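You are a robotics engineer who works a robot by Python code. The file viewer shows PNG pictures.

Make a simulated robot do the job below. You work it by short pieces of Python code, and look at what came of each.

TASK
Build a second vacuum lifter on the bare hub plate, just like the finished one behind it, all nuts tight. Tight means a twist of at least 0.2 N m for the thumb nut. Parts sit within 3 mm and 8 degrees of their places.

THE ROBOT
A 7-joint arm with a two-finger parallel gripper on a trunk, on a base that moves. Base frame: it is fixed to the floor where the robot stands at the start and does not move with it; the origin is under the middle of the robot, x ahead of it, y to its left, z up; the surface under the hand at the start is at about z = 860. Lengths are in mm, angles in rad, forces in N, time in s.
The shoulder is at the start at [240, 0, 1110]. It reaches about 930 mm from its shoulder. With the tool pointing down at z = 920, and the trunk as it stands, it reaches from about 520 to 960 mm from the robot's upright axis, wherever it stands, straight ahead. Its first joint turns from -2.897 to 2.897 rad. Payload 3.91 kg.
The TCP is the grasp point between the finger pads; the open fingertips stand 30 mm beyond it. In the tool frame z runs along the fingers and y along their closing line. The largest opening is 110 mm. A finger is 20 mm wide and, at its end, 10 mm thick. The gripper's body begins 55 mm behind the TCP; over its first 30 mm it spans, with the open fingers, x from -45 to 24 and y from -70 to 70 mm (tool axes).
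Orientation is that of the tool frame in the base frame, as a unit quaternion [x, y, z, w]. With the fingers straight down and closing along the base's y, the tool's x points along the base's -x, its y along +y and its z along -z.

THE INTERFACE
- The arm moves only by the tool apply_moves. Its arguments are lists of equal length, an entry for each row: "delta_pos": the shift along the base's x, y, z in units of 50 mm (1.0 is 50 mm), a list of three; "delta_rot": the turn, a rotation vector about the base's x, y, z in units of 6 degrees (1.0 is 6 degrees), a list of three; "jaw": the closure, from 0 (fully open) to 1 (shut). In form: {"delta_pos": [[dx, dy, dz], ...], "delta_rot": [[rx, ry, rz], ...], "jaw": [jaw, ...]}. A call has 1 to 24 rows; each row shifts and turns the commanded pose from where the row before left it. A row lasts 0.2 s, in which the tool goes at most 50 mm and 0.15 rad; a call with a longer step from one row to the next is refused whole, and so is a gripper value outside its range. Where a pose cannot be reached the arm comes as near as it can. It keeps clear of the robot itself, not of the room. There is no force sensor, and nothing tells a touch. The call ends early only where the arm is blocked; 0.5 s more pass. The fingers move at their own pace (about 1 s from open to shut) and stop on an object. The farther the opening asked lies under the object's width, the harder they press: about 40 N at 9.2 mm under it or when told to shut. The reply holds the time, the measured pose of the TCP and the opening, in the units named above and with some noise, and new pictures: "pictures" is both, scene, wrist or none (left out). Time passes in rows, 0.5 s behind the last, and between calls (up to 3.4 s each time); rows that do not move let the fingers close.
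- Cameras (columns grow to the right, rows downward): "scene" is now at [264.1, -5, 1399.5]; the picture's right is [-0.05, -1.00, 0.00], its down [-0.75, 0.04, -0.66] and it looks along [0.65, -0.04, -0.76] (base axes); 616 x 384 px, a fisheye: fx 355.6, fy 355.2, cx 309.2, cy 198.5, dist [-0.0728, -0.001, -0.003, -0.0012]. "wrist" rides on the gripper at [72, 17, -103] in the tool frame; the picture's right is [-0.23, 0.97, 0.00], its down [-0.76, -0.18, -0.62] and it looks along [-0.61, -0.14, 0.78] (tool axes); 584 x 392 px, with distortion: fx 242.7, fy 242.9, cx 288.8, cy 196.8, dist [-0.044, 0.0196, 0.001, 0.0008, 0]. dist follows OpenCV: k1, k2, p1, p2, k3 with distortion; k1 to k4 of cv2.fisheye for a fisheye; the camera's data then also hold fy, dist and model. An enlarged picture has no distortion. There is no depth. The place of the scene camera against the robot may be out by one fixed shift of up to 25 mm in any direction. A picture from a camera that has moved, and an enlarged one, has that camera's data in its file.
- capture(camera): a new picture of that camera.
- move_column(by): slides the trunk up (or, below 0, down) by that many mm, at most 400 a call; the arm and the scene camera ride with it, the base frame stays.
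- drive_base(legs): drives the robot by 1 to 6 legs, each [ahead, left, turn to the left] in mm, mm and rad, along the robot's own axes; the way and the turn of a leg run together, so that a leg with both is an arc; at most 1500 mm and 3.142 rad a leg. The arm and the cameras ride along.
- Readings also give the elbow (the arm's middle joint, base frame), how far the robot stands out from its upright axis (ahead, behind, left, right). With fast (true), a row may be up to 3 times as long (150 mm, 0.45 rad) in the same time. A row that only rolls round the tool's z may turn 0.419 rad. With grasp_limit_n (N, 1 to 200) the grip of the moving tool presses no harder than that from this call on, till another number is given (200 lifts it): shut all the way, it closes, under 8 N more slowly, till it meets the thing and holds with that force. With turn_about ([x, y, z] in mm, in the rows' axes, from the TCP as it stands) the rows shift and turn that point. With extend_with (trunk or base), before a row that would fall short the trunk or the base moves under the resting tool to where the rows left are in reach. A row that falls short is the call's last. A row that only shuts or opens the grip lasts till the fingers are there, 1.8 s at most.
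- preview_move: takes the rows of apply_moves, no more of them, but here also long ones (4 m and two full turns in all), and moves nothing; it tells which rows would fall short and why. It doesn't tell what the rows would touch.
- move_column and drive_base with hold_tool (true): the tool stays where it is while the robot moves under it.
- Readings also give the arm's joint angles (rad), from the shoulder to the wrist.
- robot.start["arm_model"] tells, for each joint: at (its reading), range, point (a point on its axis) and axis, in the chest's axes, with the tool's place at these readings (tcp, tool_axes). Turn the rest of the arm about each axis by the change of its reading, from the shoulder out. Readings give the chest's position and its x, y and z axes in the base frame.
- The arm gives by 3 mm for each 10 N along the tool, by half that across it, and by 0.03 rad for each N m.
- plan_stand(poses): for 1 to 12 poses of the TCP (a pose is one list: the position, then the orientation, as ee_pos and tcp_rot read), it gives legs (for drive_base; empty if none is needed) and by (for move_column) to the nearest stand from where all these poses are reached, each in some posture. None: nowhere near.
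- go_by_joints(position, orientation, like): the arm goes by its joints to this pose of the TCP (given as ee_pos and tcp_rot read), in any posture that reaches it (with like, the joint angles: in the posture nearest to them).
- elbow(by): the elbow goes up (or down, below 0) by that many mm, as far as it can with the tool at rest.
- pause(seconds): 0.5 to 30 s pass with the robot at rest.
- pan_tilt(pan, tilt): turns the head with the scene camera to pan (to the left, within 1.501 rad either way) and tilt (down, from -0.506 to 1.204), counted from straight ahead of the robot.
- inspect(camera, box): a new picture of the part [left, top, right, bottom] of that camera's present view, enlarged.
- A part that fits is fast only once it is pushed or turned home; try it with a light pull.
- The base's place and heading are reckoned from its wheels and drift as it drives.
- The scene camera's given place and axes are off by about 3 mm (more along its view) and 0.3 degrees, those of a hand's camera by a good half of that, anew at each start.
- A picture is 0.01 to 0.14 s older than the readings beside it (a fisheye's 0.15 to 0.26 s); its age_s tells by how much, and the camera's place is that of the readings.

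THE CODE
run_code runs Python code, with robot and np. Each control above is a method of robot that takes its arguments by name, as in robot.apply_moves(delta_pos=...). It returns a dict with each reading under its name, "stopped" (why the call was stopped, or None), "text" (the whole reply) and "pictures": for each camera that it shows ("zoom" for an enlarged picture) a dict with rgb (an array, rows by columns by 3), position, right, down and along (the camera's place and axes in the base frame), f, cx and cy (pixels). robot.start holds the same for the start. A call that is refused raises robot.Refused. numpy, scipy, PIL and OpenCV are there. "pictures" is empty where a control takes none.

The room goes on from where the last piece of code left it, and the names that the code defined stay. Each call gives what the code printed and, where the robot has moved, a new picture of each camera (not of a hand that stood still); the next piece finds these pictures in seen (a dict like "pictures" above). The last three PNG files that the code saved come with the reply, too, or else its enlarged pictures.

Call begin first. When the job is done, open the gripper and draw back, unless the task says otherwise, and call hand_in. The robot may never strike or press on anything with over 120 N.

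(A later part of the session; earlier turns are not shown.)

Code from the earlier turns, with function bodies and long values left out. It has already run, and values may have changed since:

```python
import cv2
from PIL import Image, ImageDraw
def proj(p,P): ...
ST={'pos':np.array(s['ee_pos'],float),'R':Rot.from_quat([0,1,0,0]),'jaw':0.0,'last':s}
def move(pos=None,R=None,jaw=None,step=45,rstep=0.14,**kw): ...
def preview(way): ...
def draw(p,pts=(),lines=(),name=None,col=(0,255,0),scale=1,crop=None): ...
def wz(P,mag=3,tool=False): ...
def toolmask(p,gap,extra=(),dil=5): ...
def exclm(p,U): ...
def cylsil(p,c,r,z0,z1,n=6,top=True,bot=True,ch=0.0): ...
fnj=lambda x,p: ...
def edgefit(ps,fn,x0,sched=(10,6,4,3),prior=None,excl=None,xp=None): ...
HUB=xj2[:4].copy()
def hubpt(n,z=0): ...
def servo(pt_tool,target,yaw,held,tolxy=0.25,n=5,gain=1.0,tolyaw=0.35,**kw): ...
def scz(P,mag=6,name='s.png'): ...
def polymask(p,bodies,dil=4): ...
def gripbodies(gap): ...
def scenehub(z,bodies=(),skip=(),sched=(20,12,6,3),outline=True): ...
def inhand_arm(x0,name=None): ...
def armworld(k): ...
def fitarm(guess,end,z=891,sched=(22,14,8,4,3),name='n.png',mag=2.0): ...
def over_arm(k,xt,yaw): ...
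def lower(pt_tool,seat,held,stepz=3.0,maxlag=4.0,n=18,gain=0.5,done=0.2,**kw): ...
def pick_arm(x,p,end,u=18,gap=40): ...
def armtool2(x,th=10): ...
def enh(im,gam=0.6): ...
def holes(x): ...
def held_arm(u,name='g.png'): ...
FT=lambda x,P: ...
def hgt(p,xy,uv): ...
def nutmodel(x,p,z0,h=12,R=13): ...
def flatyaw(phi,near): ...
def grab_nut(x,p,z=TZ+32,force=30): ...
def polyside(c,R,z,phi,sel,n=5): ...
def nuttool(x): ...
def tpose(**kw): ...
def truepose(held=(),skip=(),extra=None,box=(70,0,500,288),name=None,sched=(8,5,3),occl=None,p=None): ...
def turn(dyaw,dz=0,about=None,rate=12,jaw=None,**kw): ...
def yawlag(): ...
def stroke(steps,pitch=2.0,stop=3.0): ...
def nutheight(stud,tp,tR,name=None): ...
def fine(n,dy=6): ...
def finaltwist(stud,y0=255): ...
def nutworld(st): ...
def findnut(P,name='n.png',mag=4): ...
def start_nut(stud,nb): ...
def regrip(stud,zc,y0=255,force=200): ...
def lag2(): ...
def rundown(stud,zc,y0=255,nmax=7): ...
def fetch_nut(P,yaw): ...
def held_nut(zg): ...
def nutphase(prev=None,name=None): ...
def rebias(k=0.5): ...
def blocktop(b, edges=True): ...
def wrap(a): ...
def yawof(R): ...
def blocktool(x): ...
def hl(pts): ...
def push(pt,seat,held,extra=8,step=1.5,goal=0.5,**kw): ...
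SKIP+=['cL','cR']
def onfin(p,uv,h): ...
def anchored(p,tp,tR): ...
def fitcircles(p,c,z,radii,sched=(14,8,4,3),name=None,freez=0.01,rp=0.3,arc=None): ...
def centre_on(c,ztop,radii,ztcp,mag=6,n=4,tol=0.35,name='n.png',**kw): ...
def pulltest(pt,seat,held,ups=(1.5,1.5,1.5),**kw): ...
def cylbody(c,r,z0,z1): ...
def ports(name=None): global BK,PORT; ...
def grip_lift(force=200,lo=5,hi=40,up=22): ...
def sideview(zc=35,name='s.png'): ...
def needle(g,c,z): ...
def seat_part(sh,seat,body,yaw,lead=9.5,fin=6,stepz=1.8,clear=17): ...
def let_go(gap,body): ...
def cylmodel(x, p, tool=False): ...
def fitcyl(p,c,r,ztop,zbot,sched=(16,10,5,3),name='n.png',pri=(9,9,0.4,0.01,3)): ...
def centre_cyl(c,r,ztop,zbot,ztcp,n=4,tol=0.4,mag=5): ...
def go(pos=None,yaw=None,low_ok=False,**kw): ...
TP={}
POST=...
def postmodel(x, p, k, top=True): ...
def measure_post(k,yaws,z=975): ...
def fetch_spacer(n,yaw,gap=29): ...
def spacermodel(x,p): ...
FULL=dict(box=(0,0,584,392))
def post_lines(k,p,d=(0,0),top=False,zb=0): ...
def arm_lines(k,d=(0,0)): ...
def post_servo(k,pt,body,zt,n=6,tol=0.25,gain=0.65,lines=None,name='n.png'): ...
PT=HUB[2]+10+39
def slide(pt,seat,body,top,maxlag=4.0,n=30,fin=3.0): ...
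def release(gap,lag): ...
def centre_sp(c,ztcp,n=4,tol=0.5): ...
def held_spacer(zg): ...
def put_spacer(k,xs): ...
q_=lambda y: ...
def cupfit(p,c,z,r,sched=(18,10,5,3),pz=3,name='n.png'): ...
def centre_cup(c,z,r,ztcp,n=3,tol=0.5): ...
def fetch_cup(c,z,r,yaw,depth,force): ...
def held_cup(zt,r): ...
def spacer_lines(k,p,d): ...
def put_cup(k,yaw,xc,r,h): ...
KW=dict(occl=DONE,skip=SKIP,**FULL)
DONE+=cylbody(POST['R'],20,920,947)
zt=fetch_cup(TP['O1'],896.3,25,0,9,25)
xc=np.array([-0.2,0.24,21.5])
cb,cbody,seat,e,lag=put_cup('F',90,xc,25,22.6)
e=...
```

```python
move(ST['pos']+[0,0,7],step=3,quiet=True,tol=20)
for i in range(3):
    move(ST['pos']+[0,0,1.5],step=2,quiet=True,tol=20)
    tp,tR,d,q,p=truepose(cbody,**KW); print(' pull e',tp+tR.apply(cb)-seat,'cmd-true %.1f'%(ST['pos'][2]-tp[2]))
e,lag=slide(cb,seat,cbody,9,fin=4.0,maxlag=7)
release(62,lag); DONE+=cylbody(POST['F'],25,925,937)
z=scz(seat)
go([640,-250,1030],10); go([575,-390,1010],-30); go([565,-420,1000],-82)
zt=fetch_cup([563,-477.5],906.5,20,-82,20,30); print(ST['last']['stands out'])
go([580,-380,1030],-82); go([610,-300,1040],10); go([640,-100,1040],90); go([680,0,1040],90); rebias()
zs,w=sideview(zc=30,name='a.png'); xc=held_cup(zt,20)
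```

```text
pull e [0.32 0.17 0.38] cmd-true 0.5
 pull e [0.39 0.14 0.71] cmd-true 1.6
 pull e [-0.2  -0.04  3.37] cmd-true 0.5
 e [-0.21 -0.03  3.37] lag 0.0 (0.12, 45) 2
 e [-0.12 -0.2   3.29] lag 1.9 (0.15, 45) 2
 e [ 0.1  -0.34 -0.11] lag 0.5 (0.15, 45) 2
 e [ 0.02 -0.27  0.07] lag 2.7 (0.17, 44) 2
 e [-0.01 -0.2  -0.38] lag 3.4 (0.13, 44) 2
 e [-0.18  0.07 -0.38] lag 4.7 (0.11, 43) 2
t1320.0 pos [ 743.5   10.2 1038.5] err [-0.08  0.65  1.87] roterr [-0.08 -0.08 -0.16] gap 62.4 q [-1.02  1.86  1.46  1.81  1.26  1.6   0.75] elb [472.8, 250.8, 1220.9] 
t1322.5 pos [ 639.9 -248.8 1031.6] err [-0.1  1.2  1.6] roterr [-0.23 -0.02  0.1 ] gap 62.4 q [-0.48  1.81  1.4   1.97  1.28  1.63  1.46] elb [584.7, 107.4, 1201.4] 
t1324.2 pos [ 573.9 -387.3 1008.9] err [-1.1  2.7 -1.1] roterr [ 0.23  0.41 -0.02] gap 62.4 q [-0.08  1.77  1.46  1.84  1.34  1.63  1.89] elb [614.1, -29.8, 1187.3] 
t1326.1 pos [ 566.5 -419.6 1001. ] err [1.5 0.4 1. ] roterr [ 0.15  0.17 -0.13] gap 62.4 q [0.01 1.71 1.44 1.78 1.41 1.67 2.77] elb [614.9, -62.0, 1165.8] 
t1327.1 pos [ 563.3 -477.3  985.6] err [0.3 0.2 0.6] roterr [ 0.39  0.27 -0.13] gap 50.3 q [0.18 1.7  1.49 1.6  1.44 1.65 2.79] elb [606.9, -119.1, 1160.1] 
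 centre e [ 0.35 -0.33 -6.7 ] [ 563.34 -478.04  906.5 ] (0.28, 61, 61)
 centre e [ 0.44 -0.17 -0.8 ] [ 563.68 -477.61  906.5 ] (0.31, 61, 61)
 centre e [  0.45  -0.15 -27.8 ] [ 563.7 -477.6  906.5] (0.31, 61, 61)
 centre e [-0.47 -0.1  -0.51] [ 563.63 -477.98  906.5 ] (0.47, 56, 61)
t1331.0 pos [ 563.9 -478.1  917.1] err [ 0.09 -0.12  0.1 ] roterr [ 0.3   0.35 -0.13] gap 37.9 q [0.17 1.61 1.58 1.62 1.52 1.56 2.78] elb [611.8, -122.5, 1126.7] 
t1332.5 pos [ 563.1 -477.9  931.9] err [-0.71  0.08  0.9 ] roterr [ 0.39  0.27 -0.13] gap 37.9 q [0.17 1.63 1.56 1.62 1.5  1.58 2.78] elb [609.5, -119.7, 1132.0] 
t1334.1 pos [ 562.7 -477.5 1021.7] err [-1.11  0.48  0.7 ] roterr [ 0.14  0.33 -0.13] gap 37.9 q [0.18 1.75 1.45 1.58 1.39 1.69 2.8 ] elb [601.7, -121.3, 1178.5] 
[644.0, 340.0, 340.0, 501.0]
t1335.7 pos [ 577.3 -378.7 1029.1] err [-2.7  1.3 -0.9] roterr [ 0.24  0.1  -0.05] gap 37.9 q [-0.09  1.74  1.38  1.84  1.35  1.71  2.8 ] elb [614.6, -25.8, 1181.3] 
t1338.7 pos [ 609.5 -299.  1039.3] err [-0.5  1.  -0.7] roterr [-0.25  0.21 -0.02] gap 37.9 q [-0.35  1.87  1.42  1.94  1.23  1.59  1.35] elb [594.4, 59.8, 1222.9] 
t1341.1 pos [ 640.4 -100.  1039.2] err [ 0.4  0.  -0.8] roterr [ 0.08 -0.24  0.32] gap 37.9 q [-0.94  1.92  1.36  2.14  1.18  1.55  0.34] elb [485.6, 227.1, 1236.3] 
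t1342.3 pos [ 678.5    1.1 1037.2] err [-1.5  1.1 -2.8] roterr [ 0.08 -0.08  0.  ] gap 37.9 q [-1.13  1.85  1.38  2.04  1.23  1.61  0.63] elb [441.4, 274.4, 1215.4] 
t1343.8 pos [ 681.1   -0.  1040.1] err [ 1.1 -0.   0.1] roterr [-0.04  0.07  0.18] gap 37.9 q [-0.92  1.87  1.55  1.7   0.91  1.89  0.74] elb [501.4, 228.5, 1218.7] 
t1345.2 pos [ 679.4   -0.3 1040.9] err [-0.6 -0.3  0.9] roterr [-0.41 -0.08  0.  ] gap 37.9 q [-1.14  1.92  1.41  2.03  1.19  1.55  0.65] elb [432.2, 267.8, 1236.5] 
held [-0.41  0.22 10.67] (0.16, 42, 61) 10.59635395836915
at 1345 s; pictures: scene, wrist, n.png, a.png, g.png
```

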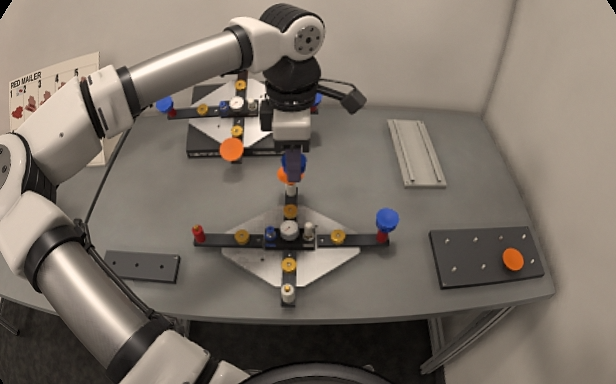

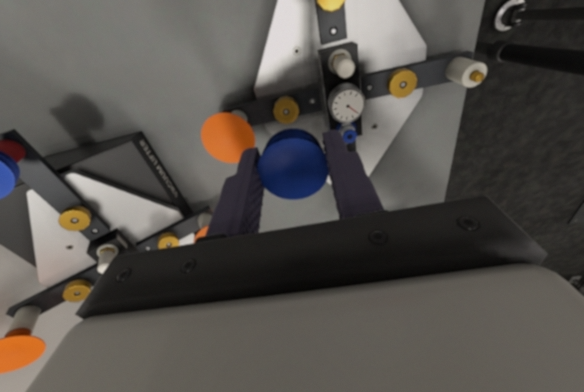

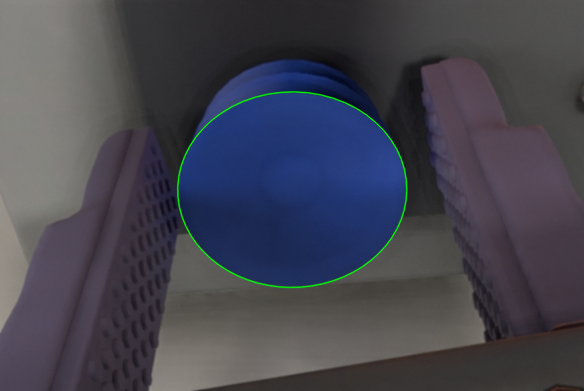

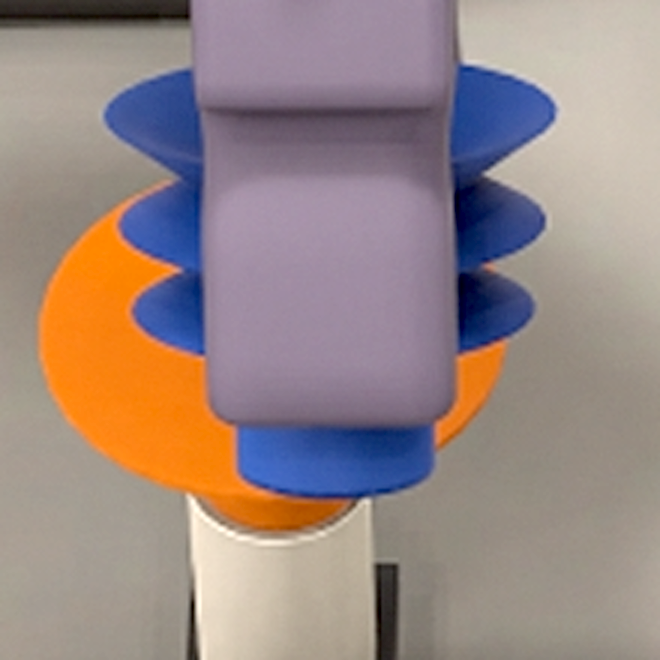

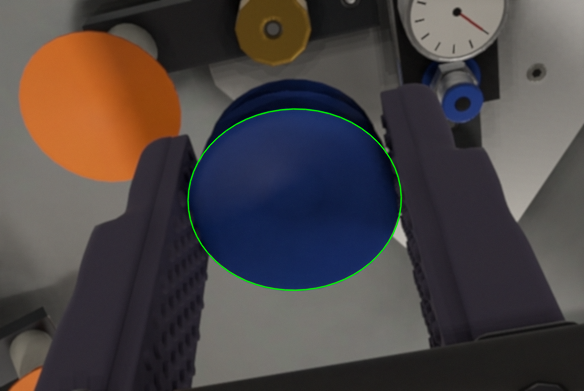

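```python
import inspect as _i
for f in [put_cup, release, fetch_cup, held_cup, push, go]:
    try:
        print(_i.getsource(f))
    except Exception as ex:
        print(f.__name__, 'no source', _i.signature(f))
print(POST, TP, KW)
print(ST.keys())
r=robot.capture(camera='wrist'); print(r['text'])
```

```text
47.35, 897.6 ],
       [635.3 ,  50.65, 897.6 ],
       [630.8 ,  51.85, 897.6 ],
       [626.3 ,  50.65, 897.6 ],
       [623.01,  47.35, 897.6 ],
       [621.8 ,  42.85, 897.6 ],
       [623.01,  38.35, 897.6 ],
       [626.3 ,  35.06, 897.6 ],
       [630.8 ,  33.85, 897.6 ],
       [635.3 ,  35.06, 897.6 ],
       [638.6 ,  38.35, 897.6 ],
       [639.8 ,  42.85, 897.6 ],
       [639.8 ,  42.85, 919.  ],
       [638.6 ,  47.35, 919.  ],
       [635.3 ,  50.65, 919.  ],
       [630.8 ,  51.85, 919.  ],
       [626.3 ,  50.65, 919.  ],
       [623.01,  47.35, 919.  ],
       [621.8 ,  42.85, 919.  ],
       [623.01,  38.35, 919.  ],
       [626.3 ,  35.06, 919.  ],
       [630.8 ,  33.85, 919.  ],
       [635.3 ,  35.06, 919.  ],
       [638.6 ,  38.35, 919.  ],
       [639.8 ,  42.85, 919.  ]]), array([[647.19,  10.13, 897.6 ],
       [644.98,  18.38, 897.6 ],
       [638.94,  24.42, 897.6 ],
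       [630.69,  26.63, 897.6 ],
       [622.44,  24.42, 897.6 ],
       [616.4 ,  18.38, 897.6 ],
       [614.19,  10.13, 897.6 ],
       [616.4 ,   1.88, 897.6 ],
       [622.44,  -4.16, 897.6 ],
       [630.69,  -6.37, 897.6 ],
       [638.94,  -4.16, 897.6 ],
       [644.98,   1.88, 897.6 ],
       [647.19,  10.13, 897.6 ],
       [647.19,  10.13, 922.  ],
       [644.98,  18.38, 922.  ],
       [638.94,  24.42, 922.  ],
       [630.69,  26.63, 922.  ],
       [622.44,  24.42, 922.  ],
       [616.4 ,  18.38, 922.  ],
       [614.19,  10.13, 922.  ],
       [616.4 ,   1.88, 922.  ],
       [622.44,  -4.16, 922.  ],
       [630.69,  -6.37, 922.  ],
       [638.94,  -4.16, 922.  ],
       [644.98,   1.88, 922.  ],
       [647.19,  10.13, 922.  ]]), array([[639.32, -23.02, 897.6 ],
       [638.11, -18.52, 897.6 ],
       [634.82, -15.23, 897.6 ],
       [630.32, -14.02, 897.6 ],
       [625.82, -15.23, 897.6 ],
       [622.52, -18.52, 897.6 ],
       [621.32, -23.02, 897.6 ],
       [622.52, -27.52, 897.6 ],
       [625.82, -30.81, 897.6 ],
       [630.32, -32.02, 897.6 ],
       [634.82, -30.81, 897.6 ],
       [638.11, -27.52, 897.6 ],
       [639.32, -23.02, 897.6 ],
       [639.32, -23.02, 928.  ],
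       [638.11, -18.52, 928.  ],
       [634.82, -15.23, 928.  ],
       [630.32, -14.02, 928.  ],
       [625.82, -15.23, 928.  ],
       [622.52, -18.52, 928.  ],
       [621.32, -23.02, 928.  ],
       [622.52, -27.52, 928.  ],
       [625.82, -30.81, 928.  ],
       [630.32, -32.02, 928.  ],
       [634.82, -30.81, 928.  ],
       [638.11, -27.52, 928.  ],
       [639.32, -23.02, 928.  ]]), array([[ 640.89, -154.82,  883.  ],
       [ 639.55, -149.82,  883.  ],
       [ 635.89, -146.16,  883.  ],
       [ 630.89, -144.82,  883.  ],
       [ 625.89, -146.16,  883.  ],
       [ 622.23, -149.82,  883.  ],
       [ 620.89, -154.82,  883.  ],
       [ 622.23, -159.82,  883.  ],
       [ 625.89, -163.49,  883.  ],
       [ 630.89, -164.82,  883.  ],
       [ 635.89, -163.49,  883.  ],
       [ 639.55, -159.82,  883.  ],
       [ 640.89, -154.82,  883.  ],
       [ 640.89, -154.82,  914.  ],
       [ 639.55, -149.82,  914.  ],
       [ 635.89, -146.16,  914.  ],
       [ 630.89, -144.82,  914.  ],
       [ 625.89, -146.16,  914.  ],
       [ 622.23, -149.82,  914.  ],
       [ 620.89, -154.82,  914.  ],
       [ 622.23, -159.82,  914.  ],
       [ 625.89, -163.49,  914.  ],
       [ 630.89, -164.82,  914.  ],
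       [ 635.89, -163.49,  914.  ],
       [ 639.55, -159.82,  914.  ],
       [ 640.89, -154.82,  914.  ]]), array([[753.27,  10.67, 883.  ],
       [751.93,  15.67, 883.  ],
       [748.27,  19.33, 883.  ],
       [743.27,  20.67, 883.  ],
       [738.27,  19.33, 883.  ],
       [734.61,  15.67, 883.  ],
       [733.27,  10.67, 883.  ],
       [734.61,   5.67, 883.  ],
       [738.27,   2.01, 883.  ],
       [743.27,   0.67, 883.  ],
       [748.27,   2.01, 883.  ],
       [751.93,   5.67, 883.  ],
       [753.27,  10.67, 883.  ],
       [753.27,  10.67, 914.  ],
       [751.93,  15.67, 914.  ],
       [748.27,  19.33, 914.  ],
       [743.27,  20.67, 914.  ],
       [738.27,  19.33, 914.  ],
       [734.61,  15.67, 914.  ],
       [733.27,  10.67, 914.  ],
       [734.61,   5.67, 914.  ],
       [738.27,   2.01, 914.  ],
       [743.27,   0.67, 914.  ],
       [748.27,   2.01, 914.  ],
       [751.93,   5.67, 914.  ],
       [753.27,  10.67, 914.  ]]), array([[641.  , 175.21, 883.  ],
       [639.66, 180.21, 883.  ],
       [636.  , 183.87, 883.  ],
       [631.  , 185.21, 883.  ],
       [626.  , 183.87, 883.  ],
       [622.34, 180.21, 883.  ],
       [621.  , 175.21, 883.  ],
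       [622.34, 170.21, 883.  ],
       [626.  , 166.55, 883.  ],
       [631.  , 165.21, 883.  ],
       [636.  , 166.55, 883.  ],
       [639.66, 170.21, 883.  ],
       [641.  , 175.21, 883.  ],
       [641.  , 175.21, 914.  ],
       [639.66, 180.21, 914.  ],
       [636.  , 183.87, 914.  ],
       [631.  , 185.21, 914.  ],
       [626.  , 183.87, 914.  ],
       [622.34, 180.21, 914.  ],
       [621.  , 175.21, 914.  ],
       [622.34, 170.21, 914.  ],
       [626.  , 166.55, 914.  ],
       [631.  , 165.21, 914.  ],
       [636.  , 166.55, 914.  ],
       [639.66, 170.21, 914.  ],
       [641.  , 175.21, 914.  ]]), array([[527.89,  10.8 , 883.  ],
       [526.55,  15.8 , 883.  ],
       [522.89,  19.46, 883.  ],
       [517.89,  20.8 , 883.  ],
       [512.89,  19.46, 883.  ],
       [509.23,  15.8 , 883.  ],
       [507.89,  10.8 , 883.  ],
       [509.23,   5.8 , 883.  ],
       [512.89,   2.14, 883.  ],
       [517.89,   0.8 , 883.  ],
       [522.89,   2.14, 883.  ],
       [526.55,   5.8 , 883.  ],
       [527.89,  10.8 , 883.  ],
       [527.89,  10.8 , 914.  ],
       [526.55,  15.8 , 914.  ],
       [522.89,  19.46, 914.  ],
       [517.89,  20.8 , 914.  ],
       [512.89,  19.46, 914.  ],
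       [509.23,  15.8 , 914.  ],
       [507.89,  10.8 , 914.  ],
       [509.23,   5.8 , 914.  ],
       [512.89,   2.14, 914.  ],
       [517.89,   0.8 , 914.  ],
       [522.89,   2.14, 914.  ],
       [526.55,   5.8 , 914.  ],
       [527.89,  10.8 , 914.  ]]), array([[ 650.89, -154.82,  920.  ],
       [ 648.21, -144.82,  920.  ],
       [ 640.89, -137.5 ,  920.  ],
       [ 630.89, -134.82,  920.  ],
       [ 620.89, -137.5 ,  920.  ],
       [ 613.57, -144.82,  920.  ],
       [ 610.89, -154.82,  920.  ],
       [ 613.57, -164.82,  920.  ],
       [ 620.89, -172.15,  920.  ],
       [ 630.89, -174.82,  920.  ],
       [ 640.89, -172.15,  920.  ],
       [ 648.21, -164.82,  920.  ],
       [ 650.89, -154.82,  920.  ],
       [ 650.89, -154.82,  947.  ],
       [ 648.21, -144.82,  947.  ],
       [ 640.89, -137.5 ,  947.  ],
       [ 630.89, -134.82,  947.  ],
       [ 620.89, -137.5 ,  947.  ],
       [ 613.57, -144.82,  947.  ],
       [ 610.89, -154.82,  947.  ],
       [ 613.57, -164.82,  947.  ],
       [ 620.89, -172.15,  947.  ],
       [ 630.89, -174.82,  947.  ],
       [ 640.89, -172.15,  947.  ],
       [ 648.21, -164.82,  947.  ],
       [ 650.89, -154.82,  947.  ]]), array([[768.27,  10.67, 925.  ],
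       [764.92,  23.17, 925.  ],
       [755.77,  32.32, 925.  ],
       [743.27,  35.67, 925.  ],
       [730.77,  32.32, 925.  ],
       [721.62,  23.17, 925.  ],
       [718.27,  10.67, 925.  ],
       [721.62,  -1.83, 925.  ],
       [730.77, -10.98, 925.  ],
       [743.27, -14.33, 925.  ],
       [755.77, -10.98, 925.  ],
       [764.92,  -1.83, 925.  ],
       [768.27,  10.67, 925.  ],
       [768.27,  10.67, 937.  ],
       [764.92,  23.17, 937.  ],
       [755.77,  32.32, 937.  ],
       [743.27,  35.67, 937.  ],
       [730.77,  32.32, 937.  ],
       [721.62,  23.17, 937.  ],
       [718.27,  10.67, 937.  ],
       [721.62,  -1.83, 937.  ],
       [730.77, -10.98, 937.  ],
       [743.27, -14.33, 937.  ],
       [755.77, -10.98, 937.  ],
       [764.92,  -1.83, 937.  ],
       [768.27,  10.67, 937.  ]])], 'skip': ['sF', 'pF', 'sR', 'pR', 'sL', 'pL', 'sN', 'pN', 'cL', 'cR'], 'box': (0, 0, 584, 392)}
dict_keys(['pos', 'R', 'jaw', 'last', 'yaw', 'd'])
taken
at 1345 s; pictures: none, as the robot has not moved
```

```python
xc=np.array([-0.65,0.22,10.7])
go([640,100,1035],10)
cb,cbody,seat,e,lag=put_cup('L',10,xc,20,32.8)
print(e,lag)
```

```text
t1347.8 pos [ 641.2  100.4 1036.4] err [1.2 0.4 1.4] roterr [-0.11 -0.01  0.21] gap 37.9 q [-1.39  1.74  1.31  2.1   1.29  1.71  2.21] elb [355.9, 316.6, 1180.0] 
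t1348.8 pos [ 630.4  174.6 1008. ] err [-0.6  -0.61 -2.  ] roterr [-0.11 -0.01  0.33] gap 37.9 q [-1.53  1.68  1.35  2.06  1.38  1.71  2.41] elb [309.6, 332.2, 1157.1] 
t1349.7 pos [632.8 174.6 973.4] err [ 1.8  -0.61 -0.54] roterr [-0.11 -0.01  0.33] gap 37.9 q [-1.53  1.63  1.42  2.08  1.44  1.67  2.41] elb [309.1, 332.2, 1137.9] 
 e [-2.42  1.47 -6.26] yaw 0.00 tilt [ 0.08 -0.02] d [ 0.66 -1.21  0.34  0.49 -0.32  0.54] (0.18, 66, array([ 0.2, -0.7]))
 e [-1.43  0.11 -3.25] yaw 0.00 tilt [ 0.03 -0.02] d [ 0.85 -1.23 -0.11  0.95 -0.19  1.24] (0.19, 66, array([ 0.2, -0.4]))
 e [-0.17 -0.58 -1.33] yaw 0.00 tilt [ 0.05 -0.03] d [ 0.91 -1.23  0.24  1.01 -0.12  0.82] (0.23, 67, array([-0. , -0.8]))
 e [-0.28 -0.61 -0.36] yaw 0.00 tilt [ 0.06 -0.04] d [ 0.92 -0.7  -0.04  1.11 -0.21  1.11] (0.24, 67, array([ 0.3, -0.7]))
 e [-0.2  -0.02 -0.09] yaw 0.00 tilt [ 0.04 -0.01] d [ 0.91 -1.11 -0.3   1.79  0.22  1.04] (0.17, 67, array([ 0.3, -0.7]))
spacer shift [-0.18  0.06] (0.14, 42, 73)
 e [ 0.2   0.   11.08] lag 0.0 (0.18, 67) 2
 e [-0.61 -0.07  8.95] lag -0.1 (0.23, 65) 2
 e [-0.18 -0.03  7.29] lag 0.2 (0.14, 65) 2
 e [ 0.06 -0.11  5.36] lag 0.3 (0.22, 62) 2
 e [-0.39 -0.05  4.17] lag 1.1 (0.2, 62) 2
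 e [-0.29 -0.03  2.08] lag 1.0 (0.21, 59) 2
 e [-0.32 -0.02  0.71] lag 1.6 (0.26, 59) 2
 e [-0.   -0.28 -0.57] lag 2.3 (0.2, 59) 2
 e [ 0.12 -0.22 -0.75] lag 3.4 (0.25, 59) 2
[ 0.12 -0.22 -0.75] 3.3697708140208533
at 1357 s; pictures: scene, wrist, n.png
```

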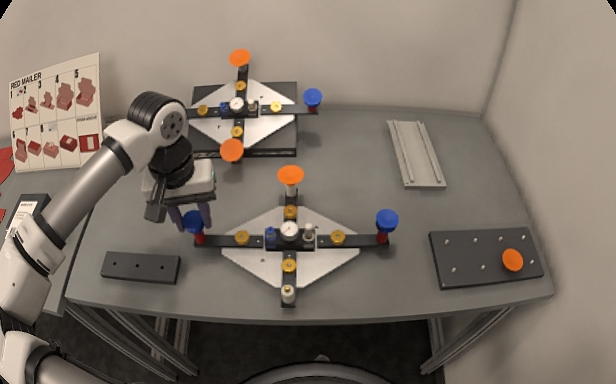

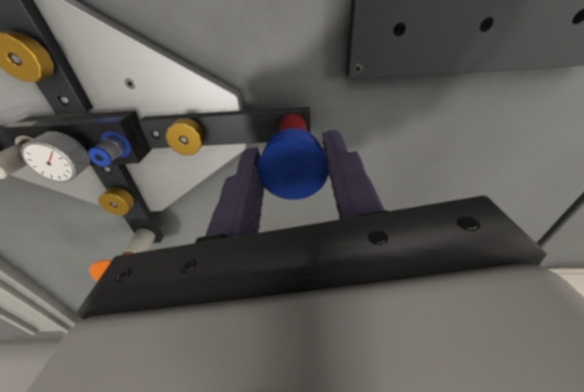

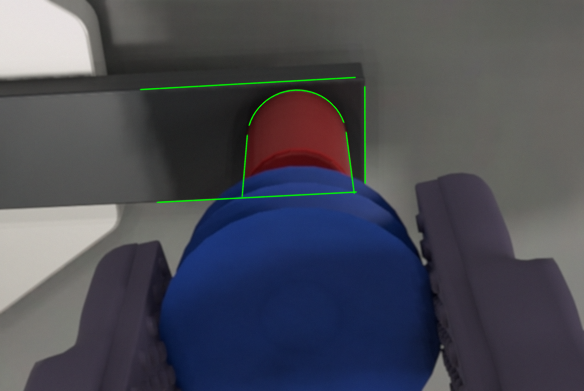

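```python
e=push(cb,seat,cbody,extra=3,goal=-9,**KW)
release(52,lag+3)
DONE+=cylbody(POST['L'],20,920,947)
KW['occl']=DONE
z=scz(POST['L']+[0,0,35],6,'s.png')
```

```text
e [ 0.14 -0.19 -0.78] cmd-true -4.1 read [-0.17 -0.22  5.18] (0.25, 59)
 e [ 0.14 -0.23 -0.88] cmd-true -5.5 read [-0.27 -0.22  6.68] (0.24, 58)
 e [ 0.18 -0.25 -0.98] cmd-true -6.9 read [-0.27 -0.22  8.18] (0.28, 58)
t1361.8 pos [ 625.8  177.1 1035.4] err [-3.07  1.48  1.01] roterr [-0.14  0.33  0.21] gap 52.0 q [-1.54  1.71  1.3   2.04  1.32  1.75  2.42] elb [307.0, 329.8, 1173.1]
at 1362 s; pictures: scene, wrist, s.png
```

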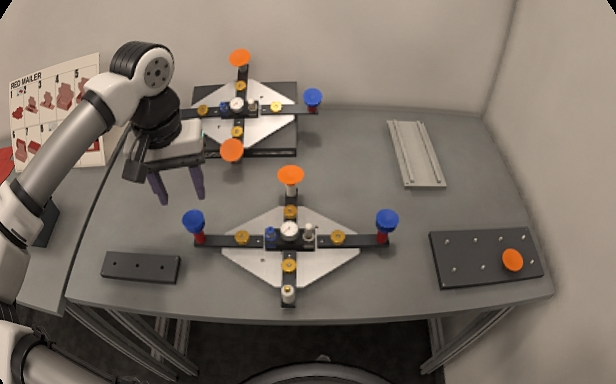

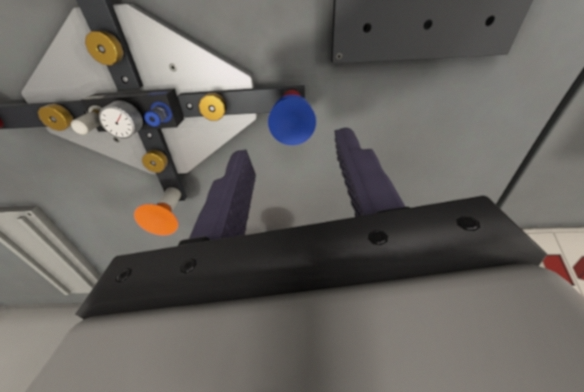

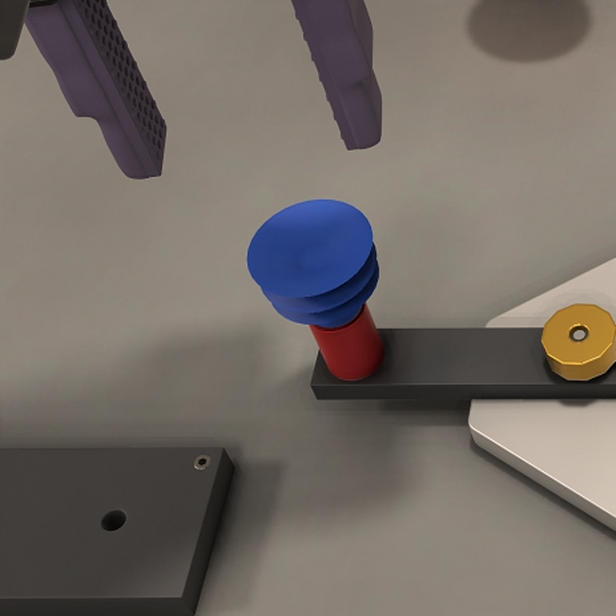

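```python
go([640,-250,1040],0)
zt=fetch_cup(TP['O2'],896.3,25,0,9,25)
print(zt, ST['pos'], ST['last']['finger_gap'])
```

```text
t1364.4 pos [ 640.5 -250.4 1040.6] err [ 0.5 -0.4  0.6] roterr [0.11 0.11 0.23] gap 52.0 q [-0.49  1.92  1.44  1.95  1.2   1.56  1.66] elb [576.2, 102.4, 1238.0] 
t1365.9 pos [ 562.7 -412.6  986.1] err [-0.26  0.79  1.1 ] roterr [ 0.23 -0.    0.23] gap 59.8 q [-0.01  1.85  1.58  1.81  1.3   1.5   1.35] elb [609.0, -56.6, 1208.7] 
 centre e [-0.12 -1.54 -8.42] [ 562.83 -414.26  896.3 ] (0.44, 61, 61)
 centre e [-0.52 -0.28  0.91] [ 562.96 -414.91  896.3 ] (0.34, 61, 61)
 centre e [ -0.5   -0.29 -15.09] [ 562.98 -414.93  896.3 ] (0.36, 61, 61)
 centre e [-0.68 -0.33 -0.09] [ 562.59 -415.1   896.3 ] (0.41, 61, 61)
 centre e [-0.55  0.49 -0.13] [ 562.17 -414.43  896.3 ] (0.53, 61, 61)
 centre e [ 0.52  0.52 -0.71] [ 562.32 -414.02  896.3 ] (1.11, 61, 61)
t1371.0 pos [ 561.3 -414.3  918.5] err [-0.18  0.81  0.85] roterr [-0.    0.11  0.23] gap 48.4 q [0.01 1.77 1.69 1.84 1.41 1.41 1.32] elb [615.5, -60.1, 1175.8] 
t1372.5 pos [ 561.4 -414.8  931.7] err [-0.08  0.31  0.05] roterr [-0.    0.11  0.23] gap 48.4 q [0.   1.78 1.66 1.84 1.39 1.43 1.32] elb [613.7, -59.8, 1181.5] 
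t1374.1 pos [ 561.7 -413.7 1020.8] err [ 0.22  1.41 -0.85] roterr [-0.    0.11  0.23] gap 48.4 q [-0.01  1.89  1.52  1.79  1.25  1.55  1.36] elb [602.6, -56.0, 1222.4] 
21.709838413926263 [ 561.48 -415.11 1021.65] 48.4
at 1374 s; pictures: scene, wrist, n.png
```

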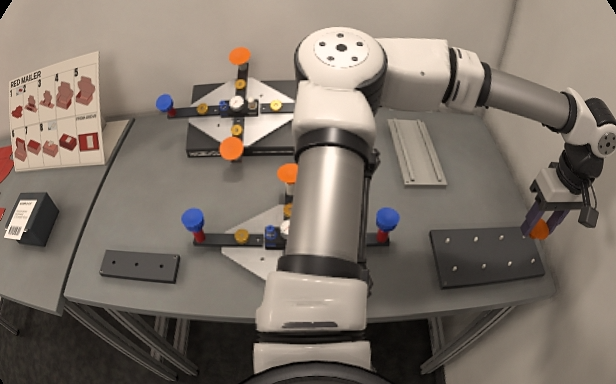

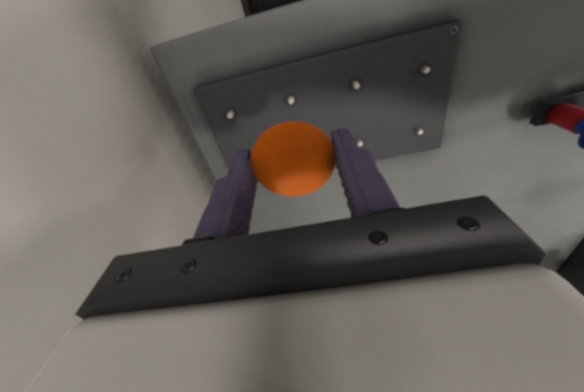

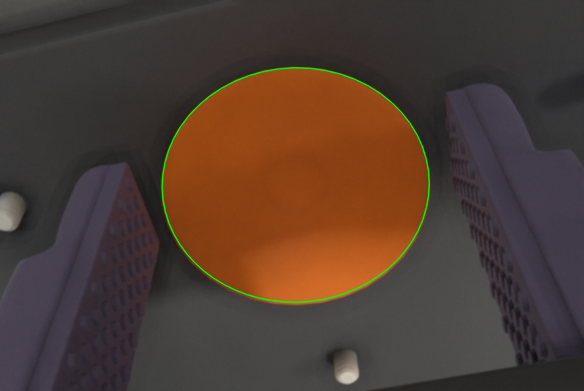

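```python
go([600,-350,1045],0)
go([680,0,1040],90); rebias()
xc=held_cup(zt,25)
zs,w=sideview(zc=30)
print(xc)
```

```text
t1375.0 pos [ 599.9 -349.2 1045.6] err [-0.1  0.8  0.6] roterr [-0.    0.11  0.23] gap 48.4 q [-0.21  1.9   1.45  1.85  1.22  1.59  1.47] elb [600.6, 14.8, 1229.8] 
t1378.0 pos [ 678.9    1.5 1041.2] err [-1.1  1.5  1.2] roterr [-0.08 -0.24 -0.  ] gap 48.4 q [-1.13  1.88  1.38  2.03  1.21  1.59  0.64] elb [437.0, 269.3, 1226.2] 
held [-0.74  0.18 20.8 ] (0.43, 45, 61) 21.709838413926263
t1379.4 pos [ 681.4   -1.  1039.5] err [ 1.4 -1.  -0.5] roterr [ 0.1  -0.1   0.06] gap 48.4 q [-0.92  1.85  1.53  1.7   0.93  1.91  0.72] elb [498.5, 230.7, 1210.4] 
t1380.9 pos [ 682.    -0.7 1038.8] err [ 2.  -0.7 -1.2] roterr [ 0.   -0.   -0.08] gap 48.4 q [-1.12  1.88  1.39  2.03  1.22  1.59  0.64] elb [437.5, 269.9, 1224.0] 
[-0.74  0.18 20.8 ]
at 1381 s; pictures: scene, wrist, g.png, s.png
```

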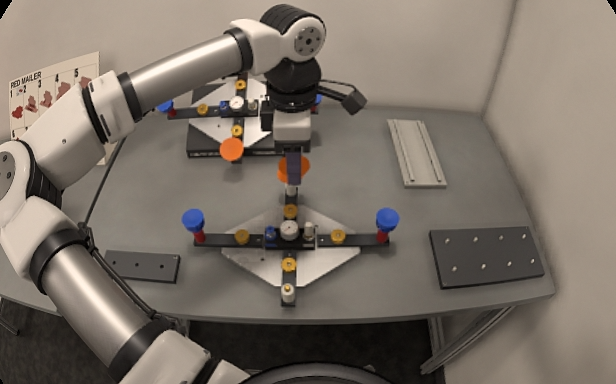

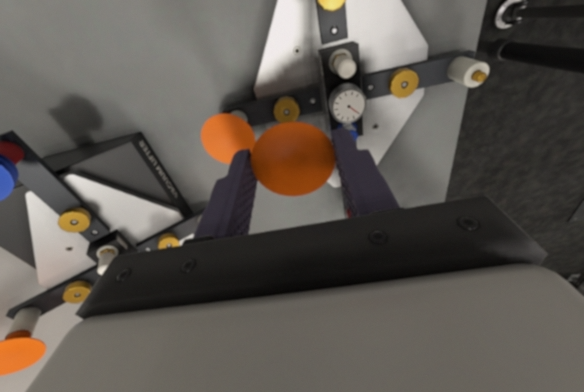

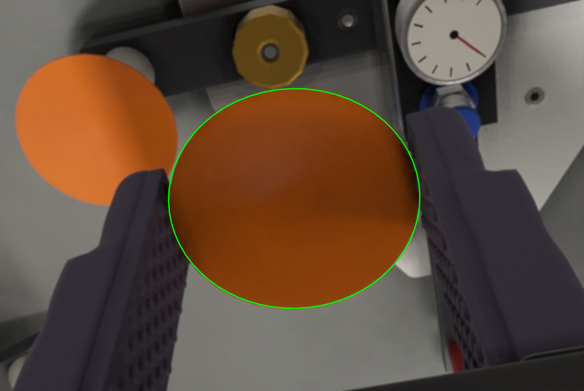

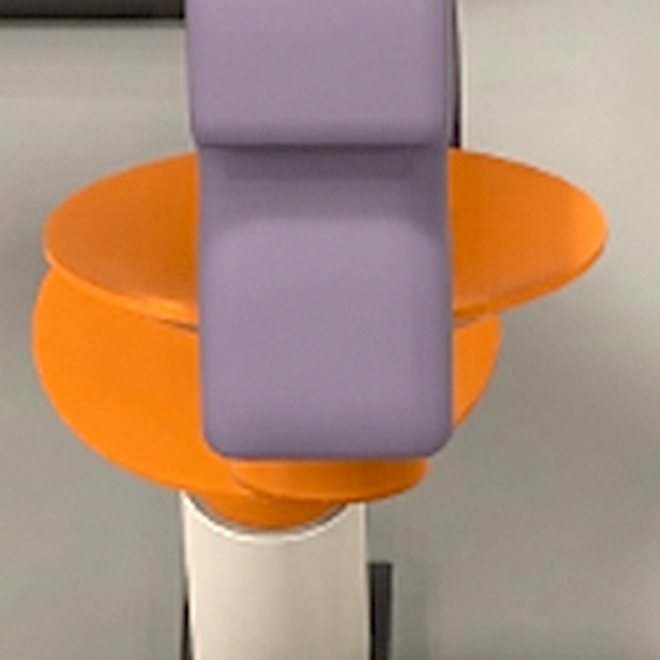

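```python
xc=np.array([-0.4,0.18,21.0])
go([600,10,1030],90)
r=robot.move_column(by=-110,hold_tool=True); ST['last']=r; rebias(0.8)
print(r['text'][:600])
print(preview) 
```

```text
t1381.9 pos [ 600.6    9.4 1029. ] err [ 0.6 -0.6 -1. ] roterr [-0.08  0.08  0.  ] gap 48.4 q [-1.31  1.86  1.31  2.29  1.18  1.57  0.56] elb [383.3, 298.0, 1221.6] 
clock: 1384.1
ee_pos: [600.7, 8.9, 1030.4]
tcp_rot: [0.707, -0.707, 0.0, 0.0]
finger_gap: 48.4
joint angles: [-1.314, 1.979, 1.087, 2.122, 0.965, 1.728, 0.613]
elbow: [373.9, 282.8, 1159.7]
trunk travel left (down, up): [-515.0, 167.0]
robot x, y, heading: [19.8, -24.2, -0.005]
stands out: [635.0, 340.0, 379.0, 340.0]
chest position: [162.2, -22.9, 1001.6]
chest axes: [[1.0, 0.0003, 0.0], [-0.0003, 1.0, 0.0], [0.0, 0.0, 1.0]]
head pan, tilt: [-0.002, 0.867]
<function preview at 0x7fa2a09b6a20>
at 1384 s; pictures: scene, wrist
```

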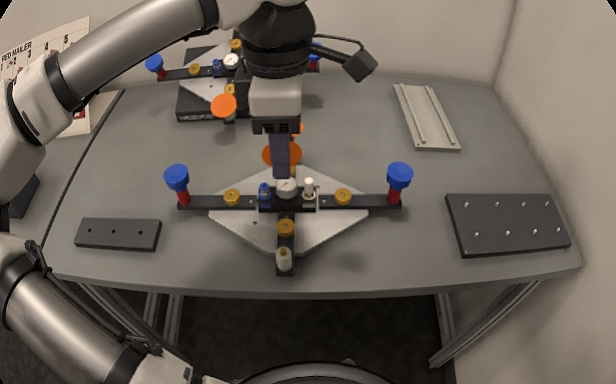

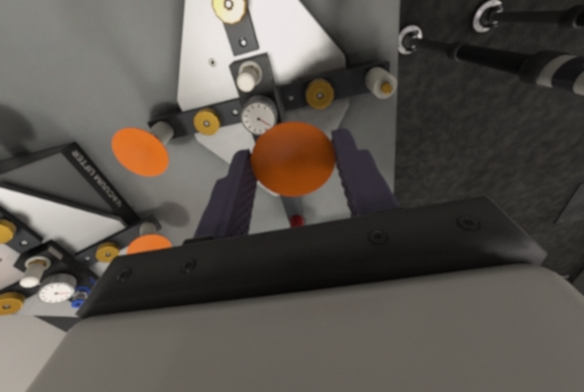

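```python
cb,cbody,seat,e,lag=put_cup('N',90,xc,25,22.6)
print(e,lag)
```

```text
t1385.2 pos [ 515.    11.8 1008.9] err [-2.89  1.   -1.1 ] roterr [-0.  0.  0.] gap 48.4 q [-1.48  1.91  0.94  2.38  0.88  1.71  0.52] elb [319.1, 302.0, 1140.1] 
t1386.3 pos [517.8  11.2 973. ] err [-0.09  0.4  -1.04] roterr [0. 0. 0.] gap 48.4 q [-1.48  1.87  1.03  2.44  0.96  1.66  0.5 ] elb [323.2, 312.9, 1126.6] 
 e [-0.71 -0.76 -5.13] yaw 0.00 tilt [-0.13 -0.01] d [ 0.5   0.36 -0.39 -0.52  1.09  1.59] (0.14, 59, array([-0.1, -0.5]))
 e [-0.01  0.18 -2.24] yaw 0.00 tilt [-0.1  -0.01] d [ 0.6  -0.17 -0.4  -0.85  0.82  0.62] (0.12, 53, array([-0. , -0.4]))
 e [ 0.06 -0.45 -1.58] yaw 0.00 tilt [-0.11 -0.04] d [ 0.48  0.58 -0.01 -0.49  0.43  1.23] (0.14, 59, array([ 0.2, -0.6]))
 e [-0.16 -0.23 -0.46] yaw 0.00 tilt [-0.14  0.03] d [ 0.75  0.4  -0.23 -0.56  0.74  1.37] (0.14, 58, array([ 0.2, -0.2]))
spacer shift [-0.05 -0.25] (0.18, 25, 73)
 e [ 0.17  0.2  11.47] lag 0.0 (0.13, 58) 2
 e [1.02 0.49 8.96] lag -0.5 (0.13, 58) 2
 e [ 0.43 -0.65  7.32] lag -0.2 (0.16, 62) 2
 e [ 0.09 -0.29  5.23] lag -0.2 (0.17, 58) 2
 e [ 0.13 -0.42  3.03] lag -0.4 (0.13, 60) 2
 e [ 0.11 -0.37  2.11] lag 0.6 (0.17, 58) 2
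 e [ 0.23 -0.06 -0.21] lag 0.3 (0.16, 61) 2
 e [-0.21 -0.15 -0.28] lag 2.2 (0.12, 53) 2
 e [ 0.03 -0.24 -0.64] lag 3.9 (0.13, 58) 2
[ 0.03 -0.24 -0.64] 3.88948571768708
at 1393 s; pictures: scene, wrist, n.png
```

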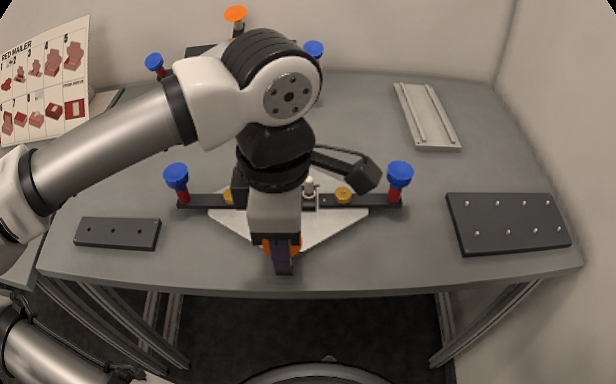

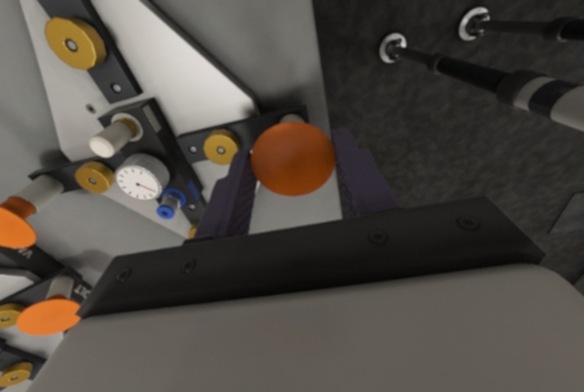

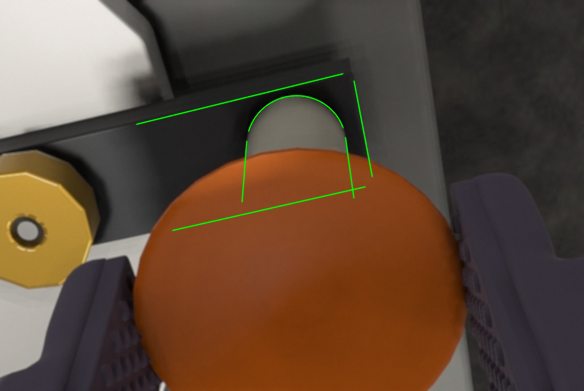

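```python
e=push(cb,seat,cbody,extra=1.5,goal=-9,**KW)
release(62,lag+1.5)
DONE+=cylbody(POST['N'],25,925,937); KW['occl']=DONE
go([600,10,1040],90)
z=scz(POST['N']+[0,0,30],6,'s.png')
```

```text
e [ 0.06 -0.25 -0.67] cmd-true -3.7 read [0.2  0.05 5.53] (0.14, 58)
 e [ 0.19 -0.38 -1.01] cmd-true -4.9 read [0.1  0.15 6.93] (0.21, 50)
t1396.6 pos [ 516.9   11.1 1036.2] err [0.   0.55 0.64] roterr [-0.16  0.    0.  ] gap 62.5 q [-1.48  1.94  0.89  2.31  0.82  1.76  0.53] elb [319.2, 302.4, 1149.3] 
t1397.7 pos [ 600.6    9.3 1039.4] err [ 0.6 -0.7 -0.6] roterr [-0.08  0.24  0.  ] gap 62.5 q [-1.31  1.99  1.07  2.1   0.95  1.75  0.62] elb [375.0, 279.0, 1160.0]
at 1398 s; pictures: scene, wrist, s.png
```

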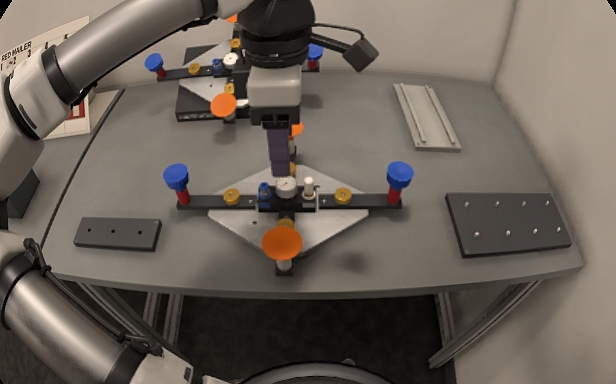

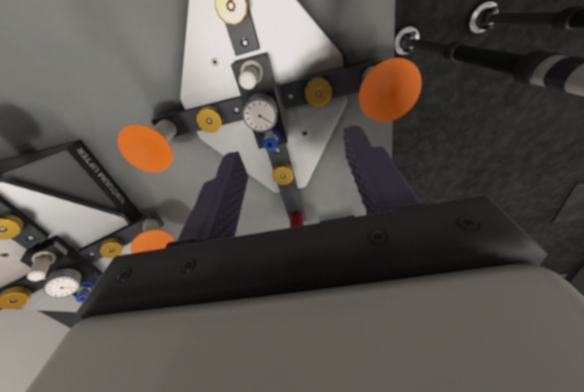

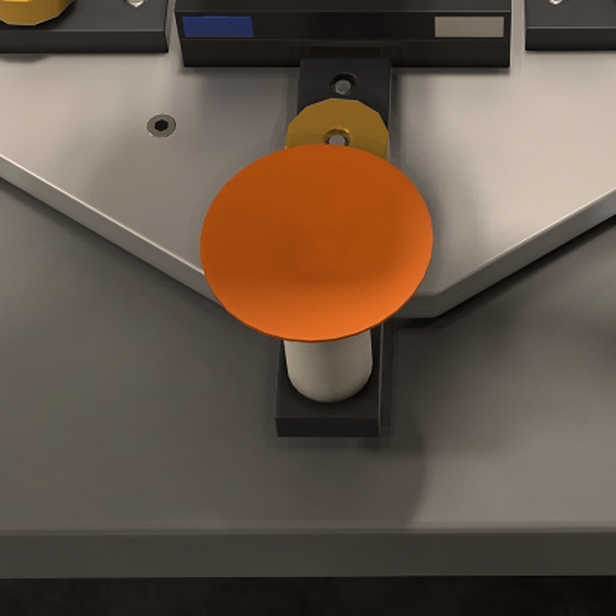

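```python
r=robot.move_column(by=110,hold_tool=True); ST['last']=r; rebias(0.8)
go([600,10,1100],90)
go([520,330,1120],90,jaw=0)
z1=scz(np.array([630,10,900.]),2.4,'a.png')
z2=scz(np.array([939,134,960.]),3,'b.png')
```

```text
t1400.7 pos [ 599.7   11.5 1100.1] err [-0.3  1.5  0.1] roterr [-0.16  0.    0.  ] gap 62.5 q [-1.32  1.94  1.16  2.19  1.03  1.66  0.6 ] elb [373.8, 289.7, 1252.5] 
t1403.7 pos [ 520.5  330.3 1122.4] err [0.5 0.3 2.4] roterr [-0.41 -0.08 -0.16] gap 110.1 q [-1.93  1.85  1.21  1.85  1.18  1.82  1.54] elb [174.5, 310.6, 1222.8]
at 1404 s; pictures: scene, wrist, a.png, b.png
```

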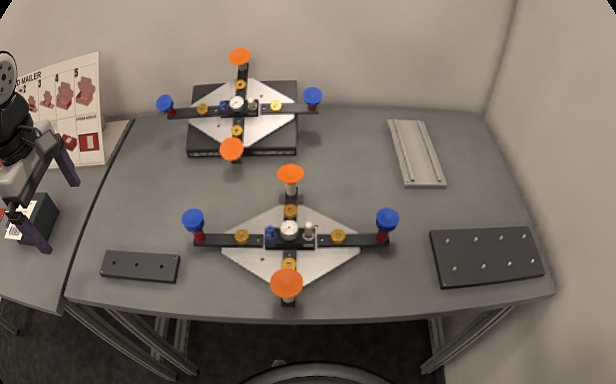

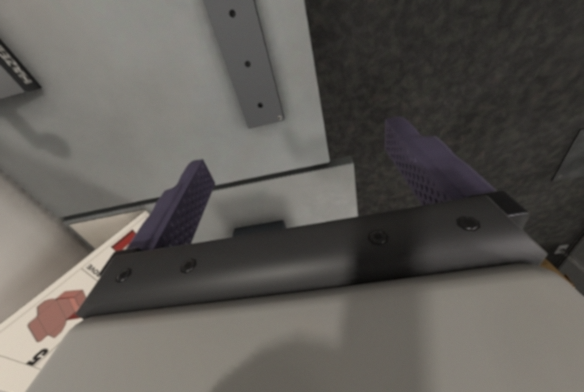

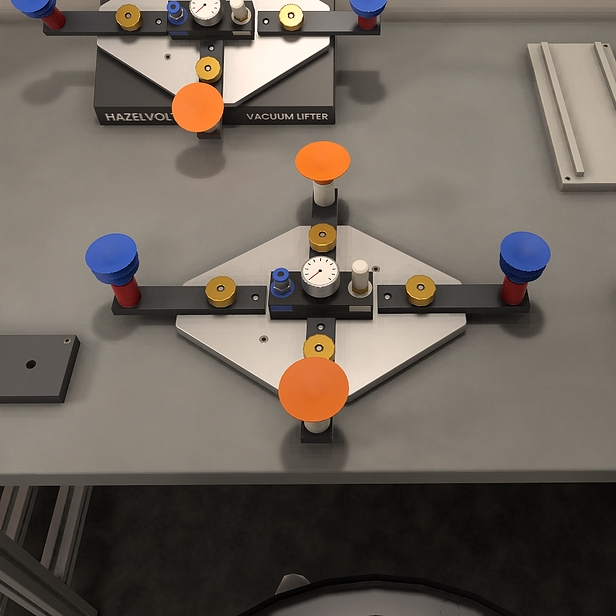

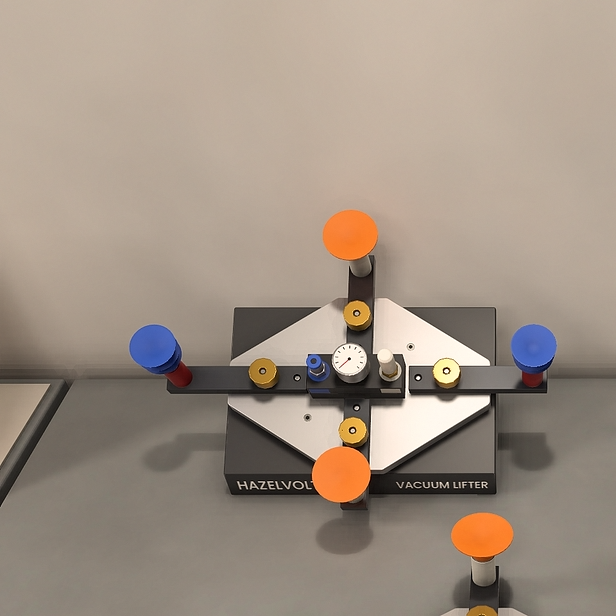

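```python
tiles=[]
for k,(r_,h_) in dict(L=(20,73),R=(20,73),F=(25,62.6),N=(25,62.6)).items():
    P=np.r_[POST[k][:2],HUB[2]+h_]
    z=scz(P-[0,0,25],6,None)
    im=z['rgb'].copy()
    th=np.linspace(0,2*np.pi,60)
    for zz,rr in [(HUB[2]+h_,r_),(HUB[2]+10,10)]:
        pts=np.array([proj(z,np.array([P[0]+rr*np.cos(t),P[1]+rr*np.sin(t),zz])) for t in th])
        for u in pts[::2]: cv2.circle(im,(int(round(u[0])),int(round(u[1]))),1,(0,255,0),-1)
    c=proj(z,P-[0,0,25]); c=np.round(c).astype(int)
    tiles.append(cv2.resize(im[c[1]-150:c[1]+150,c[0]-150:c[0]+150],(500,500),interpolation=cv2.INTER_CUBIC))
Image.fromarray(np.vstack([np.hstack(tiles[:2]),np.hstack(tiles[2:])])).save('a.png')
z1=scz(np.array([630,10,900.]),6,None); z2=scz(np.array([930,134,970.]),6,None)
Image.fromarray(np.hstack([z1['rgb'],z2['rgb']])).save('b.png')
```

```text
at 1404 s; pictures: a.png, b.png
```

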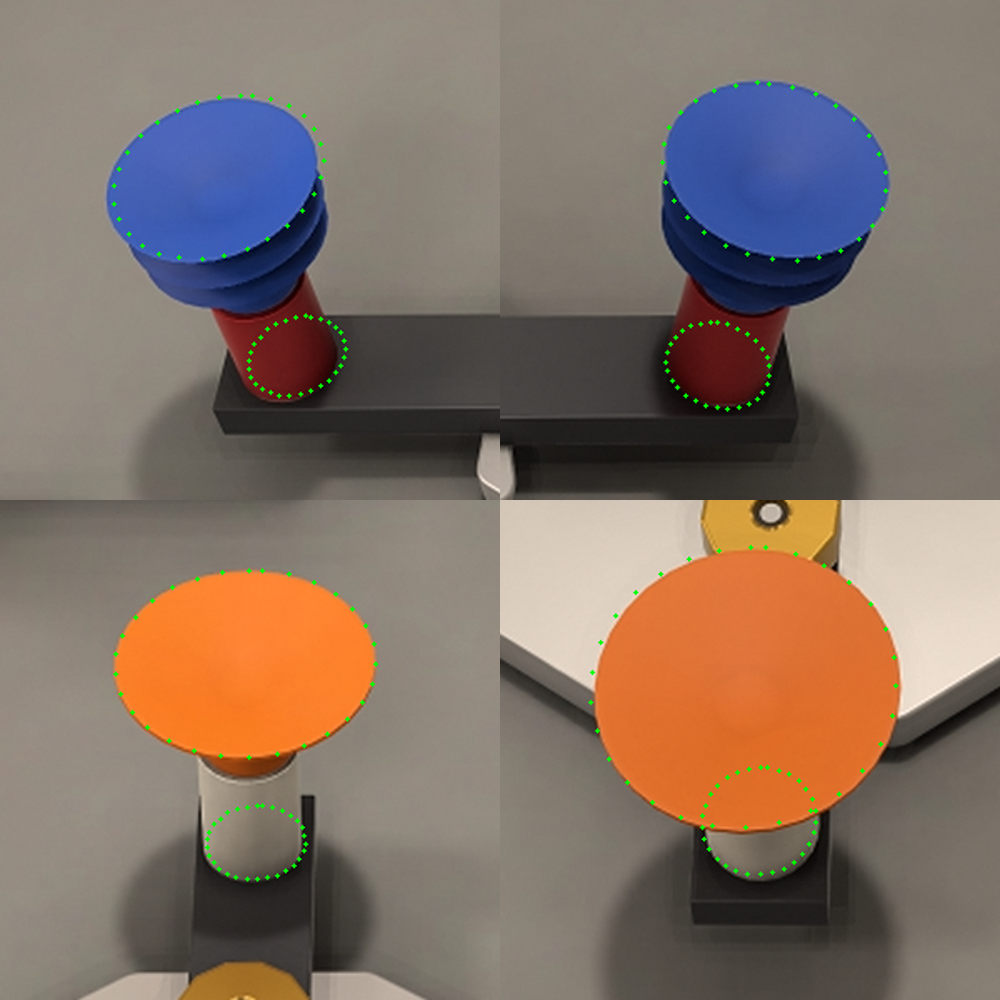

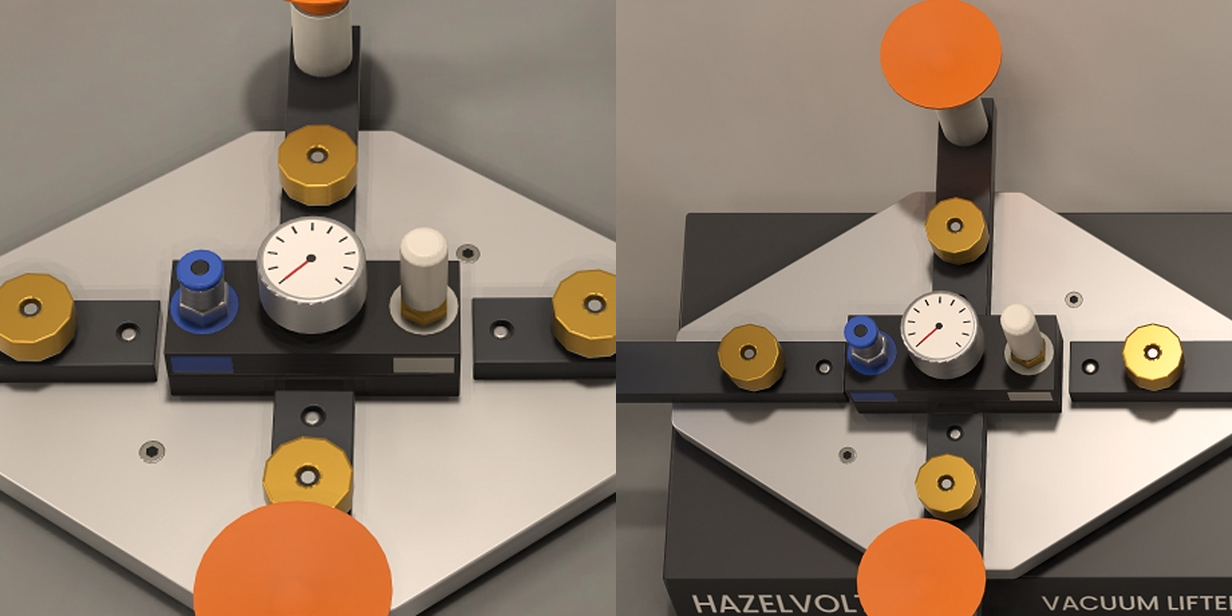

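Request:
hand_in()

```text
Handed in.
```

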